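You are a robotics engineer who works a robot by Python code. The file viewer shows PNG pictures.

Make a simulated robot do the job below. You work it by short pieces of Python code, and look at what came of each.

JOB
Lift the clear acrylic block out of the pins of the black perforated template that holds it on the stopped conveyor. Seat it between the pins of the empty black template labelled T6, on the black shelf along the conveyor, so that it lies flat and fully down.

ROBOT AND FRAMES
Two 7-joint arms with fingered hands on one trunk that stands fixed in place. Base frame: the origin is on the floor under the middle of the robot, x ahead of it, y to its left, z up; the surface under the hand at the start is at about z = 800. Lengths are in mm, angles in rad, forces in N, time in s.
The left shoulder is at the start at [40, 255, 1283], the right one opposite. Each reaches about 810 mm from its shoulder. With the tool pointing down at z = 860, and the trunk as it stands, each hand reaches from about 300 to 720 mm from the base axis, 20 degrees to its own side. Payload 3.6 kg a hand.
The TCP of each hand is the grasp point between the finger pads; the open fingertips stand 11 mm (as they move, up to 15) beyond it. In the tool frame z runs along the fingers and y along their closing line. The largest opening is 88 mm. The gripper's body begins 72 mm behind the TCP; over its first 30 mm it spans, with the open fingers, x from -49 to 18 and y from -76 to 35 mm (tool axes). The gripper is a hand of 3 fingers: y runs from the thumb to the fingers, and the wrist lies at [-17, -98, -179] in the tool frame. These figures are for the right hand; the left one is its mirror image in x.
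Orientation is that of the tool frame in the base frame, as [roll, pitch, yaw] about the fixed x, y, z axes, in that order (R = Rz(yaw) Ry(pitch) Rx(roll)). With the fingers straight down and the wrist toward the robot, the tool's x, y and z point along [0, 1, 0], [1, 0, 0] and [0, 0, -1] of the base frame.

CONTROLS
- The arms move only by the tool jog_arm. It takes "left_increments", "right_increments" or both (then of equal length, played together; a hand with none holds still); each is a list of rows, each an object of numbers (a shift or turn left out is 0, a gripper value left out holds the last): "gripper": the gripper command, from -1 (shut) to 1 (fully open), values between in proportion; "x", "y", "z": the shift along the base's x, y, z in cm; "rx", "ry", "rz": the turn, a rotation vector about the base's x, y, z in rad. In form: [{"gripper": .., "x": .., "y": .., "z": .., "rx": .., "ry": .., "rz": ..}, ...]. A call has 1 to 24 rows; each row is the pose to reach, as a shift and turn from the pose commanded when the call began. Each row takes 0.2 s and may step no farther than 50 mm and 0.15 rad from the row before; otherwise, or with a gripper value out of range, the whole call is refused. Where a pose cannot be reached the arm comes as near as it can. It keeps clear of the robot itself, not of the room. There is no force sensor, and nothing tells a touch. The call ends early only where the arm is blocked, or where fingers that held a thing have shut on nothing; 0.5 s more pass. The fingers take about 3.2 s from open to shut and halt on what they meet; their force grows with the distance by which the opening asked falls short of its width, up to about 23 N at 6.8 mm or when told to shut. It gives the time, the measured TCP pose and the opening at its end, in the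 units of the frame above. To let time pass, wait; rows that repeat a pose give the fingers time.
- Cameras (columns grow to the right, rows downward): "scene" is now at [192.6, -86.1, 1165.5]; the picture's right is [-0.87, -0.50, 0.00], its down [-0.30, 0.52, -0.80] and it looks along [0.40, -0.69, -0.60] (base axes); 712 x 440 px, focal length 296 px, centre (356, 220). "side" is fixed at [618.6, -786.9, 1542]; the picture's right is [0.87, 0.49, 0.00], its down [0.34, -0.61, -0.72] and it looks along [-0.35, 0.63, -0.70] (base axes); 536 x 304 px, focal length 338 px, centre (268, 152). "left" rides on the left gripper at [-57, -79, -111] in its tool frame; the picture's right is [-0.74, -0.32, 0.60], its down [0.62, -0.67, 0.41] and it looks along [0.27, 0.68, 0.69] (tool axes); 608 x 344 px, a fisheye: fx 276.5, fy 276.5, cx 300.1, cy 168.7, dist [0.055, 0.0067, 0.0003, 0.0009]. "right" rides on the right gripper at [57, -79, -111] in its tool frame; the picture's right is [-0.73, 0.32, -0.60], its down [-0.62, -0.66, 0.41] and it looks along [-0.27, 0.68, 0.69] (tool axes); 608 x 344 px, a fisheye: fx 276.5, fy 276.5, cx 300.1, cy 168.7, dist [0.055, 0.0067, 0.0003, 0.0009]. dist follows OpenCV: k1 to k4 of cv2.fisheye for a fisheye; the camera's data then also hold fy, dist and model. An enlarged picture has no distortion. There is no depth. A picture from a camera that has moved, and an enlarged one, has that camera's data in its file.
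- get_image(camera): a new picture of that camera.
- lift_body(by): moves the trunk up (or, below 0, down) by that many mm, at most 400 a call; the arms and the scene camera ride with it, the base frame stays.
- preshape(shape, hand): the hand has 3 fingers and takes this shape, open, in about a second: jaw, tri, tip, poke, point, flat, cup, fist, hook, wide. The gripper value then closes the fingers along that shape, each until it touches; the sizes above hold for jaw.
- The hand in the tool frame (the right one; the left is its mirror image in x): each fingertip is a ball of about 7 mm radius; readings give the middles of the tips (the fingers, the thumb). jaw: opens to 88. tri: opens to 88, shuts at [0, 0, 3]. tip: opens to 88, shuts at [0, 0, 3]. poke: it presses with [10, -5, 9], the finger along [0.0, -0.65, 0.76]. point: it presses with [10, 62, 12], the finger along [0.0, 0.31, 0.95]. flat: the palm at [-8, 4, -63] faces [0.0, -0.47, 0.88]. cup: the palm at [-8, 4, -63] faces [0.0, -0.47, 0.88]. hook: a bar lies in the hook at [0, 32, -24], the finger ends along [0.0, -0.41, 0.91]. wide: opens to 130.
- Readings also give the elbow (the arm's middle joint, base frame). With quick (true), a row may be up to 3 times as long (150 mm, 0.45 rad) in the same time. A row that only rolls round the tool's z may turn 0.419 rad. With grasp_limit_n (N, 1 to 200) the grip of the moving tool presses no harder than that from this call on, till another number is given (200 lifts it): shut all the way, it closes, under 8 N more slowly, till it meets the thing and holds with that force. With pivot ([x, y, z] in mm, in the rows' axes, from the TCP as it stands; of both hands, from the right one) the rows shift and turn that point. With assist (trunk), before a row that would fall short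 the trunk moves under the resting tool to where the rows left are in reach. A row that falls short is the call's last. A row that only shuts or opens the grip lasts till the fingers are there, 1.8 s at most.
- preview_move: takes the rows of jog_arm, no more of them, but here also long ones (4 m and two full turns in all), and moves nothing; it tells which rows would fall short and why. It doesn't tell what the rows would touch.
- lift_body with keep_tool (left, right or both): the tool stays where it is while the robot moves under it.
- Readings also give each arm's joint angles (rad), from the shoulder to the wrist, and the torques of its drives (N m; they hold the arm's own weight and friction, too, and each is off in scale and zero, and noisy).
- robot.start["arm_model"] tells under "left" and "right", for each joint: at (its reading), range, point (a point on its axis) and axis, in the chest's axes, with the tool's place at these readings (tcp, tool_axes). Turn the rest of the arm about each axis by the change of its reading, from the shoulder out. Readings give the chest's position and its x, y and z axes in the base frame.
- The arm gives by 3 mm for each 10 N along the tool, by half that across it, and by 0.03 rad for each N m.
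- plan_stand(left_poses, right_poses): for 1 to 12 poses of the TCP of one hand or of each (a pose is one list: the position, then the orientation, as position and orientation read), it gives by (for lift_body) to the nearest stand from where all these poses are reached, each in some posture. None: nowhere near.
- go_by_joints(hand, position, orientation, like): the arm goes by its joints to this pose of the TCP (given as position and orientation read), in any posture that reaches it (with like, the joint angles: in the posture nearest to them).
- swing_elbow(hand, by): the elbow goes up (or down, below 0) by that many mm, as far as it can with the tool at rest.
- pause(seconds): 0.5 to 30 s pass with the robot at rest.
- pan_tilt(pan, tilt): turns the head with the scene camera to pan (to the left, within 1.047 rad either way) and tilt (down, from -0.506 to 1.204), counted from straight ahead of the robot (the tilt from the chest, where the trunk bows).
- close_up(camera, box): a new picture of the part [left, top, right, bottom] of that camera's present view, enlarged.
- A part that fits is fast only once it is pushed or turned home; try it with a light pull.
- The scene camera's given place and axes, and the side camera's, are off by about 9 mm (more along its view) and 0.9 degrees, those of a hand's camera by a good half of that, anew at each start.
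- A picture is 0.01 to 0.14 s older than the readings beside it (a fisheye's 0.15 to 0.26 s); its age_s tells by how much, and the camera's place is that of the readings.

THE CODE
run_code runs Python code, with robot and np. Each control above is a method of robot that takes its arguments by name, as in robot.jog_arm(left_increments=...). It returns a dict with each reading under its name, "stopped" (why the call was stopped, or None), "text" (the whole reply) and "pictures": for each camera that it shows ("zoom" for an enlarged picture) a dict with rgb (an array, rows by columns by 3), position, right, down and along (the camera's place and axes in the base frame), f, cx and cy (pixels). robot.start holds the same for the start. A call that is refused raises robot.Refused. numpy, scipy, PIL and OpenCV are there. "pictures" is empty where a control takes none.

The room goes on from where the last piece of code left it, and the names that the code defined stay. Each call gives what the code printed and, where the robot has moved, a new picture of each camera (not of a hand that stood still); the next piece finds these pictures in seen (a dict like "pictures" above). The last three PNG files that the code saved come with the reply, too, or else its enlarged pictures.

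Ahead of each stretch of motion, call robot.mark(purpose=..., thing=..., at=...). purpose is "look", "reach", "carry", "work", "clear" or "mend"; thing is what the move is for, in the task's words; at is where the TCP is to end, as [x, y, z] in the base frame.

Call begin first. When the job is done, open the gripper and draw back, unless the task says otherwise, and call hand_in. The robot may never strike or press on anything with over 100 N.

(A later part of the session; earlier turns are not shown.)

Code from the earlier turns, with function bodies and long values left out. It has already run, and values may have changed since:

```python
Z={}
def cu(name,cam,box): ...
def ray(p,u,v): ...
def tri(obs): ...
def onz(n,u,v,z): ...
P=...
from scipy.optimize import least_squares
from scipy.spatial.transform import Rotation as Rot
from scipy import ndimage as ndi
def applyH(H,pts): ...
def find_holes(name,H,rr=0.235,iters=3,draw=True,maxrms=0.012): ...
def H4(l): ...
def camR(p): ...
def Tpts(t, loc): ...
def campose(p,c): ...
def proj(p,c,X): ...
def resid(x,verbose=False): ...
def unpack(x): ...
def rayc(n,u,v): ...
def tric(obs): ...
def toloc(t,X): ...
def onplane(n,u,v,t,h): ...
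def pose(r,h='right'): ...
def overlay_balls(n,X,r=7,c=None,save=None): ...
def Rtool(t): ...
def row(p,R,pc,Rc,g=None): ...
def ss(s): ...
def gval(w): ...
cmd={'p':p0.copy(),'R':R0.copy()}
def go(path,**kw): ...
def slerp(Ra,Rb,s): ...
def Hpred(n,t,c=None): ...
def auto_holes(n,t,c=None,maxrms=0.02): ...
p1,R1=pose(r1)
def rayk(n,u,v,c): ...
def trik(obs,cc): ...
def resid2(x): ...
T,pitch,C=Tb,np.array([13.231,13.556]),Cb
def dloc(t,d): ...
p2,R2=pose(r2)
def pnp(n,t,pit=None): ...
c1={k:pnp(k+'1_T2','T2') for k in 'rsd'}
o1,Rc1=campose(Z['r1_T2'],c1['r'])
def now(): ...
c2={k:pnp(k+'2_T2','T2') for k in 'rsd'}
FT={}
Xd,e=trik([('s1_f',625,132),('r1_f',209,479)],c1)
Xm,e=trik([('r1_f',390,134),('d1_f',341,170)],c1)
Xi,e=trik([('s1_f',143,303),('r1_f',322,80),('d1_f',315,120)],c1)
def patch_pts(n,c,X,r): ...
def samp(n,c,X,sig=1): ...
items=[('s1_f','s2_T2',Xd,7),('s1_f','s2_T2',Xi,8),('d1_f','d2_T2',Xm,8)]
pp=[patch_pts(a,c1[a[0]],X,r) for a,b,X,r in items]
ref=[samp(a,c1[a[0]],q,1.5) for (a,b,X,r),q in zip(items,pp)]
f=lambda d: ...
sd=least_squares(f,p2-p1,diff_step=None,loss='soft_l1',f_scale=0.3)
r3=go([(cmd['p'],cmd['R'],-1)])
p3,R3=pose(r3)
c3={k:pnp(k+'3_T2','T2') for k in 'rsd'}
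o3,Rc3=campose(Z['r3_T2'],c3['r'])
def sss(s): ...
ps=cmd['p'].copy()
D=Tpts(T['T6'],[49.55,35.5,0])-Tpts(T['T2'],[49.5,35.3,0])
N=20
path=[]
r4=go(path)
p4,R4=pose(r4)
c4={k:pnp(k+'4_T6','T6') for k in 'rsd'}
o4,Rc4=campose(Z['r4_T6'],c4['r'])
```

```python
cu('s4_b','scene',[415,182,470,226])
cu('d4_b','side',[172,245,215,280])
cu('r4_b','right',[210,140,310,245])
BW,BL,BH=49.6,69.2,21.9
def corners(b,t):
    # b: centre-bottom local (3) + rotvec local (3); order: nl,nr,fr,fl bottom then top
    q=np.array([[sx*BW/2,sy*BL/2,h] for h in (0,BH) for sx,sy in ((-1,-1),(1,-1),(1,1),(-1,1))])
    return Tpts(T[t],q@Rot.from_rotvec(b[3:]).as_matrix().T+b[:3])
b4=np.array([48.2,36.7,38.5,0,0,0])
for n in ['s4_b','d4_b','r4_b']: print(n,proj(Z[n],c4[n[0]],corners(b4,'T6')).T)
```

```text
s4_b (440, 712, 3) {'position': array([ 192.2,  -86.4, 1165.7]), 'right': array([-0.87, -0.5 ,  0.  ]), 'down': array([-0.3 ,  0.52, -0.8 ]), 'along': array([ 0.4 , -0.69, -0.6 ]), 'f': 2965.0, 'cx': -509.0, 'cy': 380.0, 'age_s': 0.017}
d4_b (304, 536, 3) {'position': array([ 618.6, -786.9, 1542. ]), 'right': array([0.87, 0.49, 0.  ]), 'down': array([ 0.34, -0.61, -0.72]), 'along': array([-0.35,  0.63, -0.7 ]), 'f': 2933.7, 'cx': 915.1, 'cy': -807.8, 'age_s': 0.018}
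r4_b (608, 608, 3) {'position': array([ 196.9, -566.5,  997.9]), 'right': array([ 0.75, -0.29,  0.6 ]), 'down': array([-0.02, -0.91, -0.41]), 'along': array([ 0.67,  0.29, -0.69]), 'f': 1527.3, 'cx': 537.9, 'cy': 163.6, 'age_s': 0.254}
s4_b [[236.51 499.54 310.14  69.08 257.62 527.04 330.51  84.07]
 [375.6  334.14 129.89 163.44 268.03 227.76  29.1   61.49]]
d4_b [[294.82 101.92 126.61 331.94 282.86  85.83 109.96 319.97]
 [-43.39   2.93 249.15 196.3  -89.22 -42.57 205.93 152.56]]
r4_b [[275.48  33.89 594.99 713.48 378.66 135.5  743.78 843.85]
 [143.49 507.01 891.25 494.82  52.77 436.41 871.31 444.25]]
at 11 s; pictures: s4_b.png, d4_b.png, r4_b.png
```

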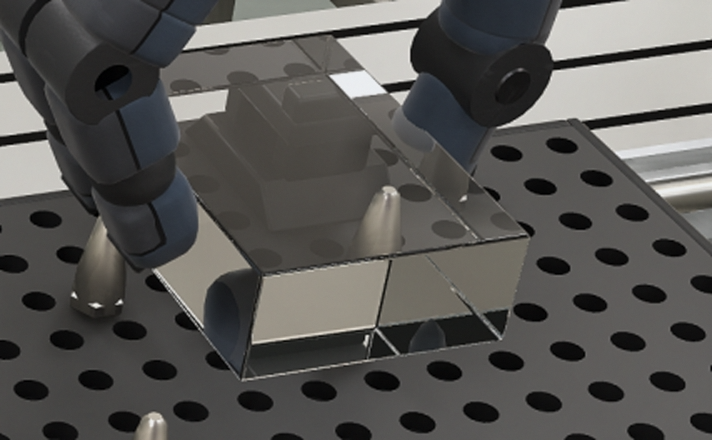

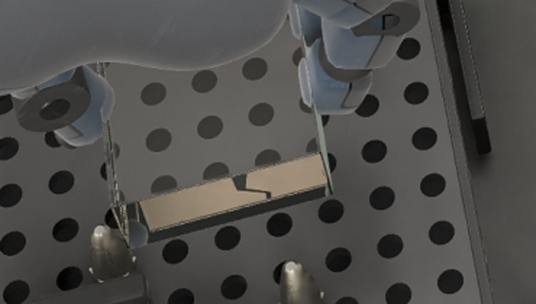

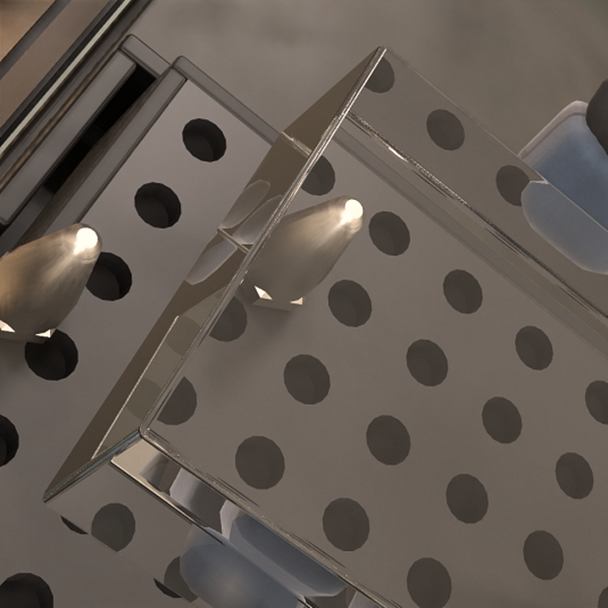

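```python
obs=[('s4_b',0,242,380),('s4_b',1,502,340),('s4_b',4,261,274),('s4_b',5,529,236),('s4_b',6,331,35),
('d4_b',3,332,194),('d4_b',7,322,152),('d4_b',2,128,247),('d4_b',6,112,206)]
obr=[('r4_b',0,280,134),('r4_b',1,43,499),('r4_b',4,383,46),('r4_b',5,143,431)]
def fitblk(obs,cc,t,b0,dzr=True):
    def f(x):
        X=corners(x[:6],t)
        return np.r_[np.concatenate([(proj(Z[n],cc[n[0]],X[i]+([0,0,x[6]] if n[0]=='r' else 0))[0]-[u,v]) for n,i,u,v in obs]),x[6]*0.01]
    s=least_squares(f,np.r_[b0,0]);print('centre',s.x[:3],'rot mrad',s.x[3:6]*1000,'lag',s.x[6].round(2),'res',s.fun);return s.x
b=fitblk(obs,c4,'T6',b4);b=fitblk(obs+obr,c4,'T6',b4)
cc0={'s':pnp('s_T6','T6'),'d':pnp('d_T6','T6')}
pins={k:toloc(T['T6'],trik(P['6'+k],cc0)[0]) for k in 'ABCDE'};print(pins)
print('pocket',(pins['B'][0]+pins['C'][0])/2,(pins['A'][1]+(pins['D'][1]+pins['E'][1])/2)/2)
```

```text
centre [48.22 35.85 37.66] rot mrad [-3.1   4.52  6.47] lag 0.0 res [-2.06  1.78 -0.18  0.18  0.51 -0.02  0.7  -2.34 -0.44  0.75  0.65 -0.   -1.65 -1.35  0.01  1.36 -0.98 -0.43  0.  ]
centre [48.28 36.34 37.62] rot mrad [1.85 1.55 6.96] lag 3.11 res [-3.16  1.47 -1.42 -0.86 -0.7   0.2  -0.61 -2.9  -1.32 -1.2   0.69  1.67 -1.4  -0.14 -0.16  2.89 -0.92  0.62 -0.03 -0.03 -3.97  3.6   1.41 -4.85 -0.87 -0.53
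  0.03]
s_T6 T6 med 0.033 [ 5.12 -2.2   5.66] [ 15.4   -1.02 -11.33]
d_T6 T6 med 0.024 [-0.82 -2.12 -8.13] [ 1.94  6.75 -4.13]
{'A': array([36.96, 77.75, 20.73]), 'B': array([81.24, 54.53, 20.96]), 'C': array([17.39, 15.77, 20.61]), 'D': array([36.85, -6.68, 20.73]), 'E': array([61.84, -6.46, 20.71])}
pocket 49.3186486235256 35.589384319670316
at 11 s; pictures: none, as the robot has not moved
```

```python
ps=cmd['p'].copy();Rs=cmd['R'].copy();d=dloc('T6',[1.1,-0.5,-38.6]);N=9
Re=Rot.from_euler('z',-0.005).as_matrix()@Rs
path=[(ps+np.r_[d[:2]*ss(k/3),d[2]*sss((k/N)**0.8)],slerp(Rs,Re,ss(k/3)),None) for k in range(1,N+1)]
robot.mark(purpose='carry',thing='clear acrylic block',at=[float(v) for v in p4+d])
r5=go(path)
p5,R5=pose(r5)
cu('r5_T6','right',[140,120,360,344]);auto_holes('r5_T6','T6')
cu('s5_T6','scene',[385,170,505,250]);auto_holes('s5_T6','T6')
cu('d5_T6','side',[130,225,235,304]);auto_holes('d5_T6','T6')
c5={k:pnp(k+'5_T6','T6') for k in 'rsd'}
o5,Rc5=campose(Z['r5_T6'],c5['r']);print(toloc(T['T6'],o5),Rot.from_matrix(Rc5@Rc3.T).as_rotvec()*1000)
cu('s5_b','scene',[408,198,463,242])
cu('d5_b','side',[172,250,215,285])
cu('r5_b','right',[200,140,310,250])
b5=np.array([49.35,35.55,0,0,0,0])
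for n in ['s5_b','d5_b','r5_b']: print(n,proj(Z[n],c5[n[0]],corners(b5,'T6')).T)
```

```text
None
clock: 12.7
right_position: [291.2, -551.4, 849.0]
right_orientation: [3.141, 0.0, 2.352]
right_gripper_width: 41.3
right_shape: jaw
right_fingertips: [[9.5, 29.9, 2.6], [-9.8, 30.5, 2.9], [0.3, -29.5, 2.0]]
right_joint angles: [-0.489, 1.014, 0.326, 1.431, 1.792, -1.025, -1.379]
right_joint torques: [1.05, 12.21, 4.72, 0.59, 0.23, 0.11, 0.14]
right_elbow: [-17.5, -524.8, 1135.0]
right joints allow a turn about the tool's z of: [5.236, -2.269]
trunk travel left (down, up): [-426.0, 332.0]
chest position: [23.2, -2.4, 1282.8]
chest axes: [[0.9986, 0.0001, -0.0531], [0.0, 1.0, 0.0016], [0.0531, -0.0016, 0.9986]]
head pan, tilt: [-1.051, 0.646]
cmd [ 292.99 -551.39  847.78]
r5_T6 (608, 608, 3) {'position': array([ 195.5, -566.9,  960.8]), 'right': array([ 0.74, -0.3 ,  0.6 ]), 'down': array([-0.03, -0.91, -0.41]), 'along': array([ 0.67,  0.29, -0.69]), 'f': 610.8, 'cx': 451.2, 'cy': 119.6, 'age_s': 0.253}
shift (np.float64(0.28564264795965943), np.float64(0.04999999999999988), np.float64(0.24999999999999983))
r5_T6 23 holes, rms px 0.046 R 0.247
s5_T6 (440, 712, 3) {'position': array([ 192.3,  -86.1, 1164.9]), 'right': array([-0.87, -0.5 ,  0.  ]), 'down': array([-0.3 ,  0.52, -0.8 ]), 'along': array([ 0.4 , -0.69, -0.6 ]), 'f': 1630.7, 'cx': -133.5, 'cy': 275.0, 'age_s': 0.017}
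shift (np.float64(0.4929108150965278), np.float64(-1.1102230246251565e-16), np.float64(-1.1102230246251565e-16))
s5_T6 52 holes, rms px 0.132 R 0.240
d5_T6 (304, 536, 3) {'position': array([ 618.6, -786.9, 1542. ]), 'right': array([0.87, 0.49, 0.  ]), 'down': array([ 0.34, -0.61, -0.72]), 'along': array([-0.35,  0.63, -0.7 ]), 'f': 1299.7, 'cx': 597.0, 'cy': -280.9, 'age_s': 0.018}
shift (np.float64(0.3653951553453858), np.float64(-1.1102230246251565e-16), np.float64(-1.1102230246251565e-16))
d5_T6 53 holes, rms px 0.068 R 0.239
r5_T6 T6 med 0.017 [-2.59 -0.84 -6.23] [-0.74 -2.77  2.65]
s5_T6 T6 med 0.034 [ 5.05 -2.23  5.81] [ 15.24  -0.86 -11.45]
d5_T6 T6 med 0.025 [-0.56 -2.08 -7.99] [ 1.89  6.46 -3.92]
[131.8  -22.2  132.46] [ 2.39  0.98 -8.13]
s5_b (440, 712, 3) {'position': array([ 192.3,  -86.1, 1164.9]), 'right': array([-0.87, -0.5 ,  0.  ]), 'down': array([-0.3 ,  0.52, -0.8 ]), 'along': array([ 0.4 , -0.69, -0.6 ]), 'f': 2965.0, 'cx': -439.0, 'cy': 220.0, 'age_s': 0.017}
d5_b (304, 536, 3) {'position': array([ 618.6, -786.9, 1542. ]), 'right': array([0.87, 0.49, 0.  ]), 'down': array([ 0.34, -0.61, -0.72]), 'along': array([-0.35,  0.63, -0.7 ]), 'f': 2933.7, 'cx': 915.1, 'cy': -851.2, 'age_s': 0.018}
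r5_b (608, 608, 3) {'position': array([ 195.5, -566.9,  960.8]), 'right': array([ 0.74, -0.3 ,  0.6 ]), 'down': array([-0.03, -0.91, -0.41]), 'along': array([ 0.67,  0.29, -0.69]), 'f': 1440.1, 'cx': 555.1, 'cy': 156.2, 'age_s': 0.253}
s5_b [[282.17 534.88 355.68 123.32 301.78 560.39 374.75 137.4 ]
 [391.06 347.88 135.31 170.56 292.54 250.29  42.08  76.39]]
d5_b [[309.82 123.85 149.11 346.6  298.6  108.79 133.59 335.41]
 [-13.2   32.46 274.3  222.45 -55.95  -9.94 234.21 181.83]]
r5_b [[316.56  93.95 625.17 731.67 414.72 191.39 766.96 855.45]
 [130.49 475.68 833.51 459.15  43.79 408.15 813.61 410.44]]
at 13 s; pictures: scene, right, side, s5_b.png, d5_b.png, r5_b.png
```

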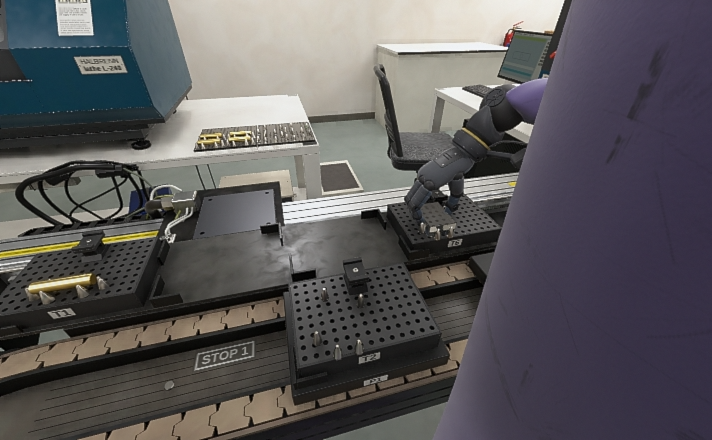

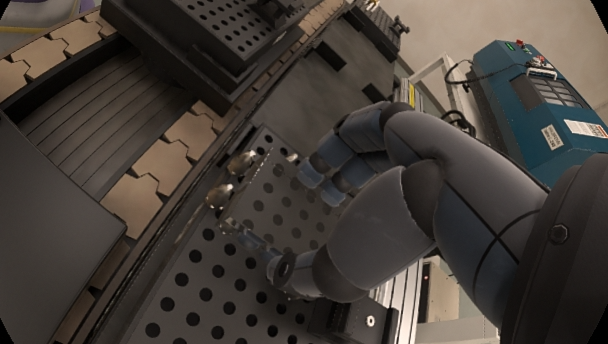

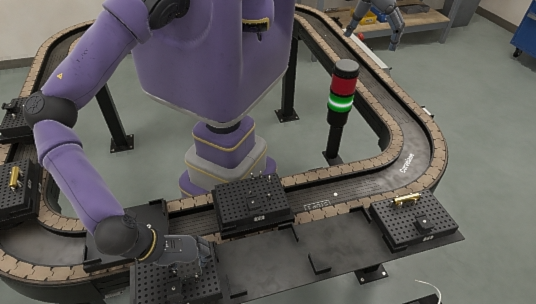

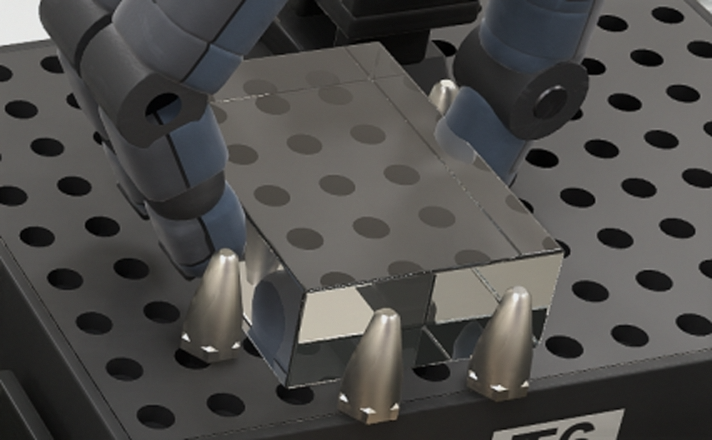

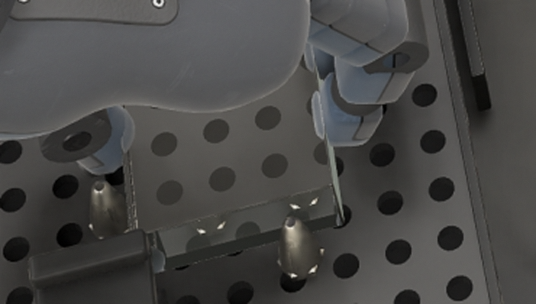

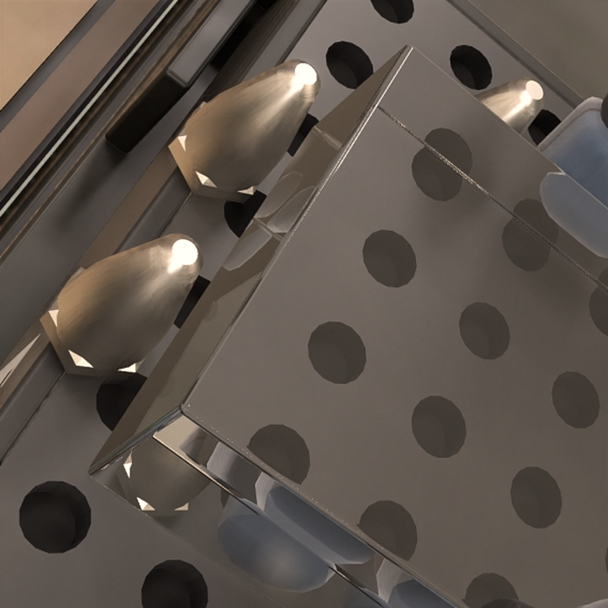

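```python
obs=[('s5_b',0,285,389),('s5_b',4,303,291),('s5_b',5,563,251),('s5_b',6,378,42),
('d5_b',3,344,223),('d5_b',7,333,183),('r5_b',1,89,473),('r5_b',4,410,45),('r5_b',5,184,406)]
b=fitblk(obs,c5,'T6',b5)
if abs(b[2])<1 and np.abs(b[3:5]).max()<0.025:
    ps=cmd['p'].copy();Rs=cmd['R'].copy()
    robot.mark(purpose='clear',thing='clear acrylic block',at=[float(v) for v in p5+[0,0,130]])
    r6=go([(ps,Rs,gval(68))])
    if r6['right_gripper_width']>60:
        N=8
        r7=go([(ps+[0,0,130*ss(k/N)],Rs,gval(68)+(1-gval(68))*ss((k-3)/4)) for k in range(1,N+1)])
    cu('s7_T6','scene',[380,175,510,265]);auto_holes('s7_T6','T6')
    cu('d7_T6','side',[130,225,235,304]);auto_holes('d7_T6','T6')
    cu('r7_T6','right',[140,150,330,344]);auto_holes('r7_T6','T6')
    cu('s7_b','scene',[408,198,463,242])
    cu('d7_b','side',[165,242,220,285])
```

```text
centre [49.68 35.15  0.29] rot mrad [-3.01 -1.54 -7.14] lag -0.75 res [-1.54  1.21 -0.23  0.41 -0.35 -1.02  0.73  0.14  0.13 -1.02  0.06 -1.44 -1.8   0.92  1.47 -0.08  0.62  0.3  -0.01]
None
clock: 14.0
right_position: [291.1, -551.8, 848.6]
right_orientation: [3.141, 0.0, 2.352]
right_gripper_width: 67.9
right_shape: jaw
right_fingertips: [[9.7, 41.8, 3.2], [-10.2, 42.1, 2.8], [0.7, -42.5, 1.8]]
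right_joint angles: [-0.489, 1.014, 0.326, 1.431, 1.792, -1.026, -1.381]
right_joint torques: [1.43, 11.57, 4.6, 1.37, 0.36, 0.03, 0.09]
right_elbow: [-17.5, -524.8, 1135.0]
right joints allow a turn about the tool's z of: [5.236, -2.269]
trunk travel left (down, up): [-426.0, 332.0]
chest position: [23.3, -2.7, 1282.8]
chest axes: [[0.9986, 0.0001, -0.0532], [0.0, 1.0, 0.0018], [0.0532, -0.0018, 0.9986]]
head pan, tilt: [-1.051, 0.646]
cmd [ 292.99 -551.39  847.78]
None
clock: 16.1
right_position: [291.8, -551.8, 979.8]
right_orientation: [3.141, -0.002, 2.352]
right_gripper_width: 87.9
right_shape: jaw
right_fingertips: [[9.2, 51.4, 3.9], [-10.5, 51.0, 4.6], [-0.7, -52.0, 0.3]]
right_joint angles: [-0.757, 1.068, 0.801, 1.705, 1.796, -1.223, -1.119]
right_joint torques: [1.16, 9.62, 6.05, 1.38, 0.39, 0.1, 0.1]
right_elbow: [-42.6, -536.0, 1176.0]
right joints allow a turn about the tool's z of: [2.443, -2.269]
trunk travel left (down, up): [-426.0, 332.0]
chest position: [23.2, -2.8, 1283.3]
chest axes: [[0.9986, 0.0001, -0.0529], [0.0, 1.0, 0.0018], [0.0529, -0.0018, 0.9986]]
head pan, tilt: [-1.051, 0.646]
cmd [ 292.99 -551.39  977.78]
s7_T6 (440, 712, 3) {'position': array([ 192.2,  -86.4, 1165.4]), 'right': array([-0.87, -0.5 ,  0.  ]), 'down': array([-0.3 ,  0.52, -0.8 ]), 'along': array([ 0.4 , -0.69, -0.6 ]), 'f': 1449.6, 'cx': -79.1, 'cy': 220.0, 'age_s': 0.033}
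shift (np.float64(0.5480651540387846), np.float64(-1.1102230246251565e-16), np.float64(-1.1102230246251565e-16))
s7_T6 65 holes, rms px 0.068 R 0.239
d7_T6 (304, 536, 3) {'position': array([ 618.6, -786.9, 1542. ]), 'right': array([0.87, 0.49, 0.  ]), 'down': array([ 0.34, -0.61, -0.72]), 'along': array([-0.35,  0.63, -0.7 ]), 'f': 1299.7, 'cx': 597.0, 'cy': -280.9, 'age_s': 0.034}
shift (np.float64(0.4729797231108721), np.float64(-1.1102230246251565e-16), np.float64(-1.1102230246251565e-16))
d7_T6 70 holes, rms px 0.076 R 0.239
r7_T6 (608, 608, 3) {'position': array([ 196.6, -566.9, 1088.8]), 'right': array([ 0.74, -0.3 ,  0.6 ]), 'down': array([-0.04, -0.91, -0.41]), 'along': array([ 0.67,  0.28, -0.69]), 'f': 695.7, 'cx': 515.2, 'cy': 51.8, 'age_s': 0.237}
shift (np.float64(0.5080678922579254), np.float64(0.04999999999999988), np.float64(0.24999999999999983))
r7_T6 50 holes, rms px 0.032 R 0.246
s7_b (440, 712, 3) {'position': array([ 192.2,  -86.4, 1165.4]), 'right': array([-0.87, -0.5 ,  0.  ]), 'down': array([-0.3 ,  0.52, -0.8 ]), 'along': array([ 0.4 , -0.69, -0.6 ]), 'f': 2965.0, 'cx': -439.0, 'cy': 220.0, 'age_s': 0.033}
d7_b (304, 536, 3) {'position': array([ 618.6, -786.9, 1542. ]), 'right': array([0.87, 0.49, 0.  ]), 'down': array([ 0.34, -0.61, -0.72]), 'along': array([-0.35,  0.63, -0.7 ]), 'f': 2387.9, 'cx': 801.8, 'cy': -636.3, 'age_s': 0.034}
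at 16 s; pictures: scene, right, side, r7_T6.png, s7_b.png, d7_b.png
```

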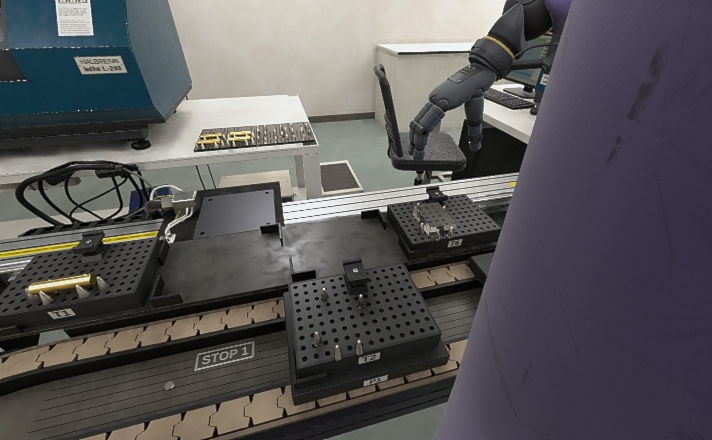

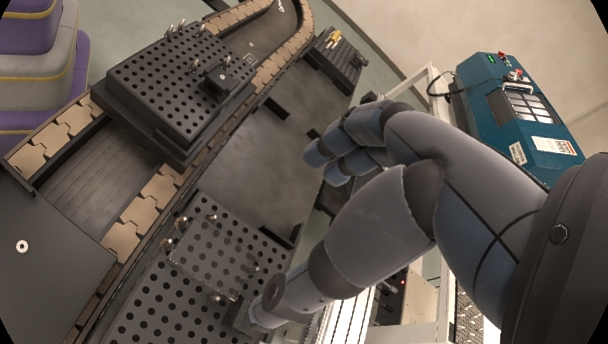

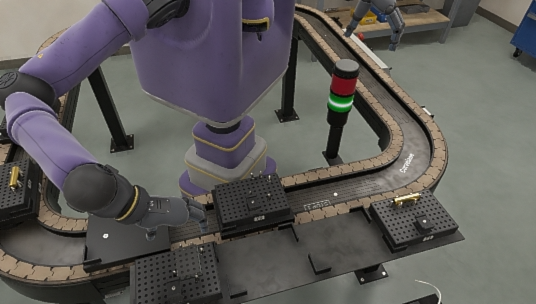

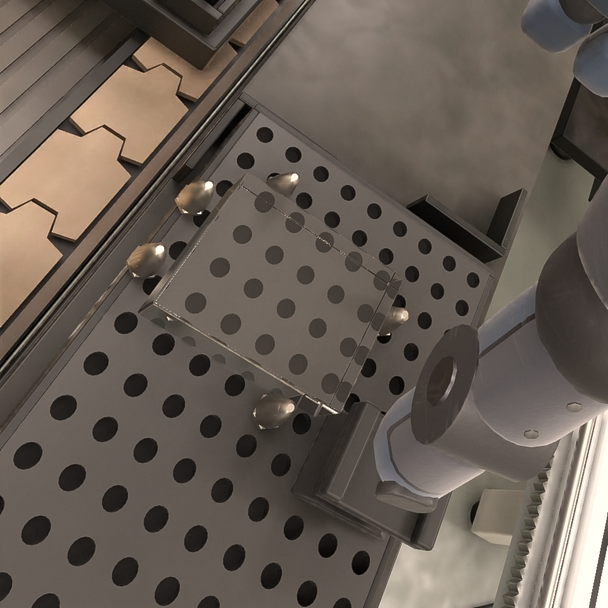

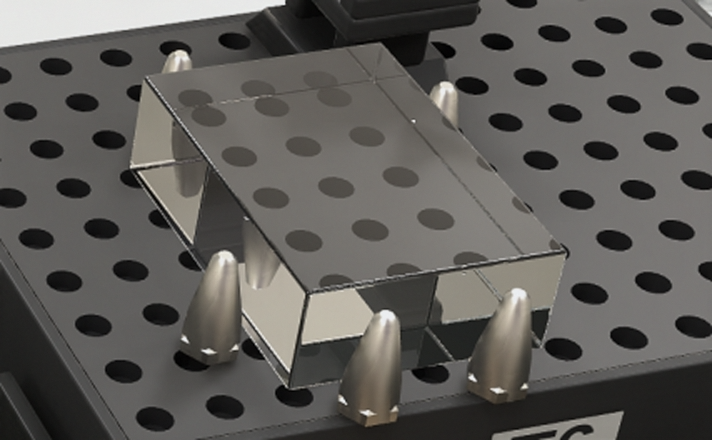

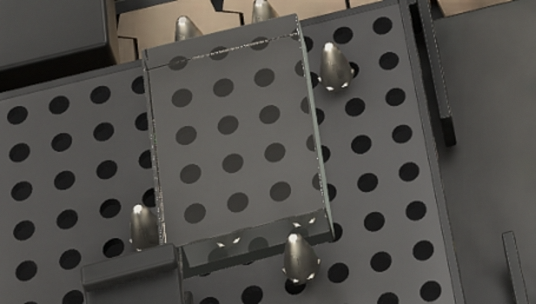

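```python
c7={k:pnp(k+'7_T6','T6') for k in 'rsd'}
obs=[('s7_b',0,289,390),('s7_b',3,131,169),('s7_b',4,307,293),('s7_b',5,567,253),('s7_b',6,382,43),('s7_b',7,145,77),
('d7_b',4,296,15),('d7_b',5,142,51),('d7_b',7,325,208),('d7_b',3,334,240),
('r7_T6',4,245,175),('r7_T6',5,153,302),('r7_T6',7,397,271),('r7_T6',6,339,413)]
b=fitblk(obs,c7,'T6',b5)
```

```text
r7_T6 T6 med 0.015 [-2.17 -1.02 -6.86] [-0.55 -2.41  1.85]
s7_T6 T6 med 0.032 [ 5.13 -2.07  5.7 ] [ 15.59  -1.14 -11.37]
d7_T6 T6 med 0.031 [-0.36 -1.87 -7.94] [ 2.13  6.2  -3.87]
centre [50.93 35.82 -0.06] rot mrad [ 4.82 -1.   -1.78] lag -1.61 res [-0.96  1.87 -1.25  1.2   0.88  0.93 -0.68 -1.26 -0.72 -0.83 -0.97 -0.54 -0.49 -2.01 -1.16 -0.84 -0.39 -1.67 -0.18 -0.28  0.83 -1.54 -1.69  1.11  4.37  7.17
 -1.76 -0.32 -0.02]
at 16 s; pictures: none, as the robot has not moved
```

Request:
hand_in()

```text
Handed in.
```

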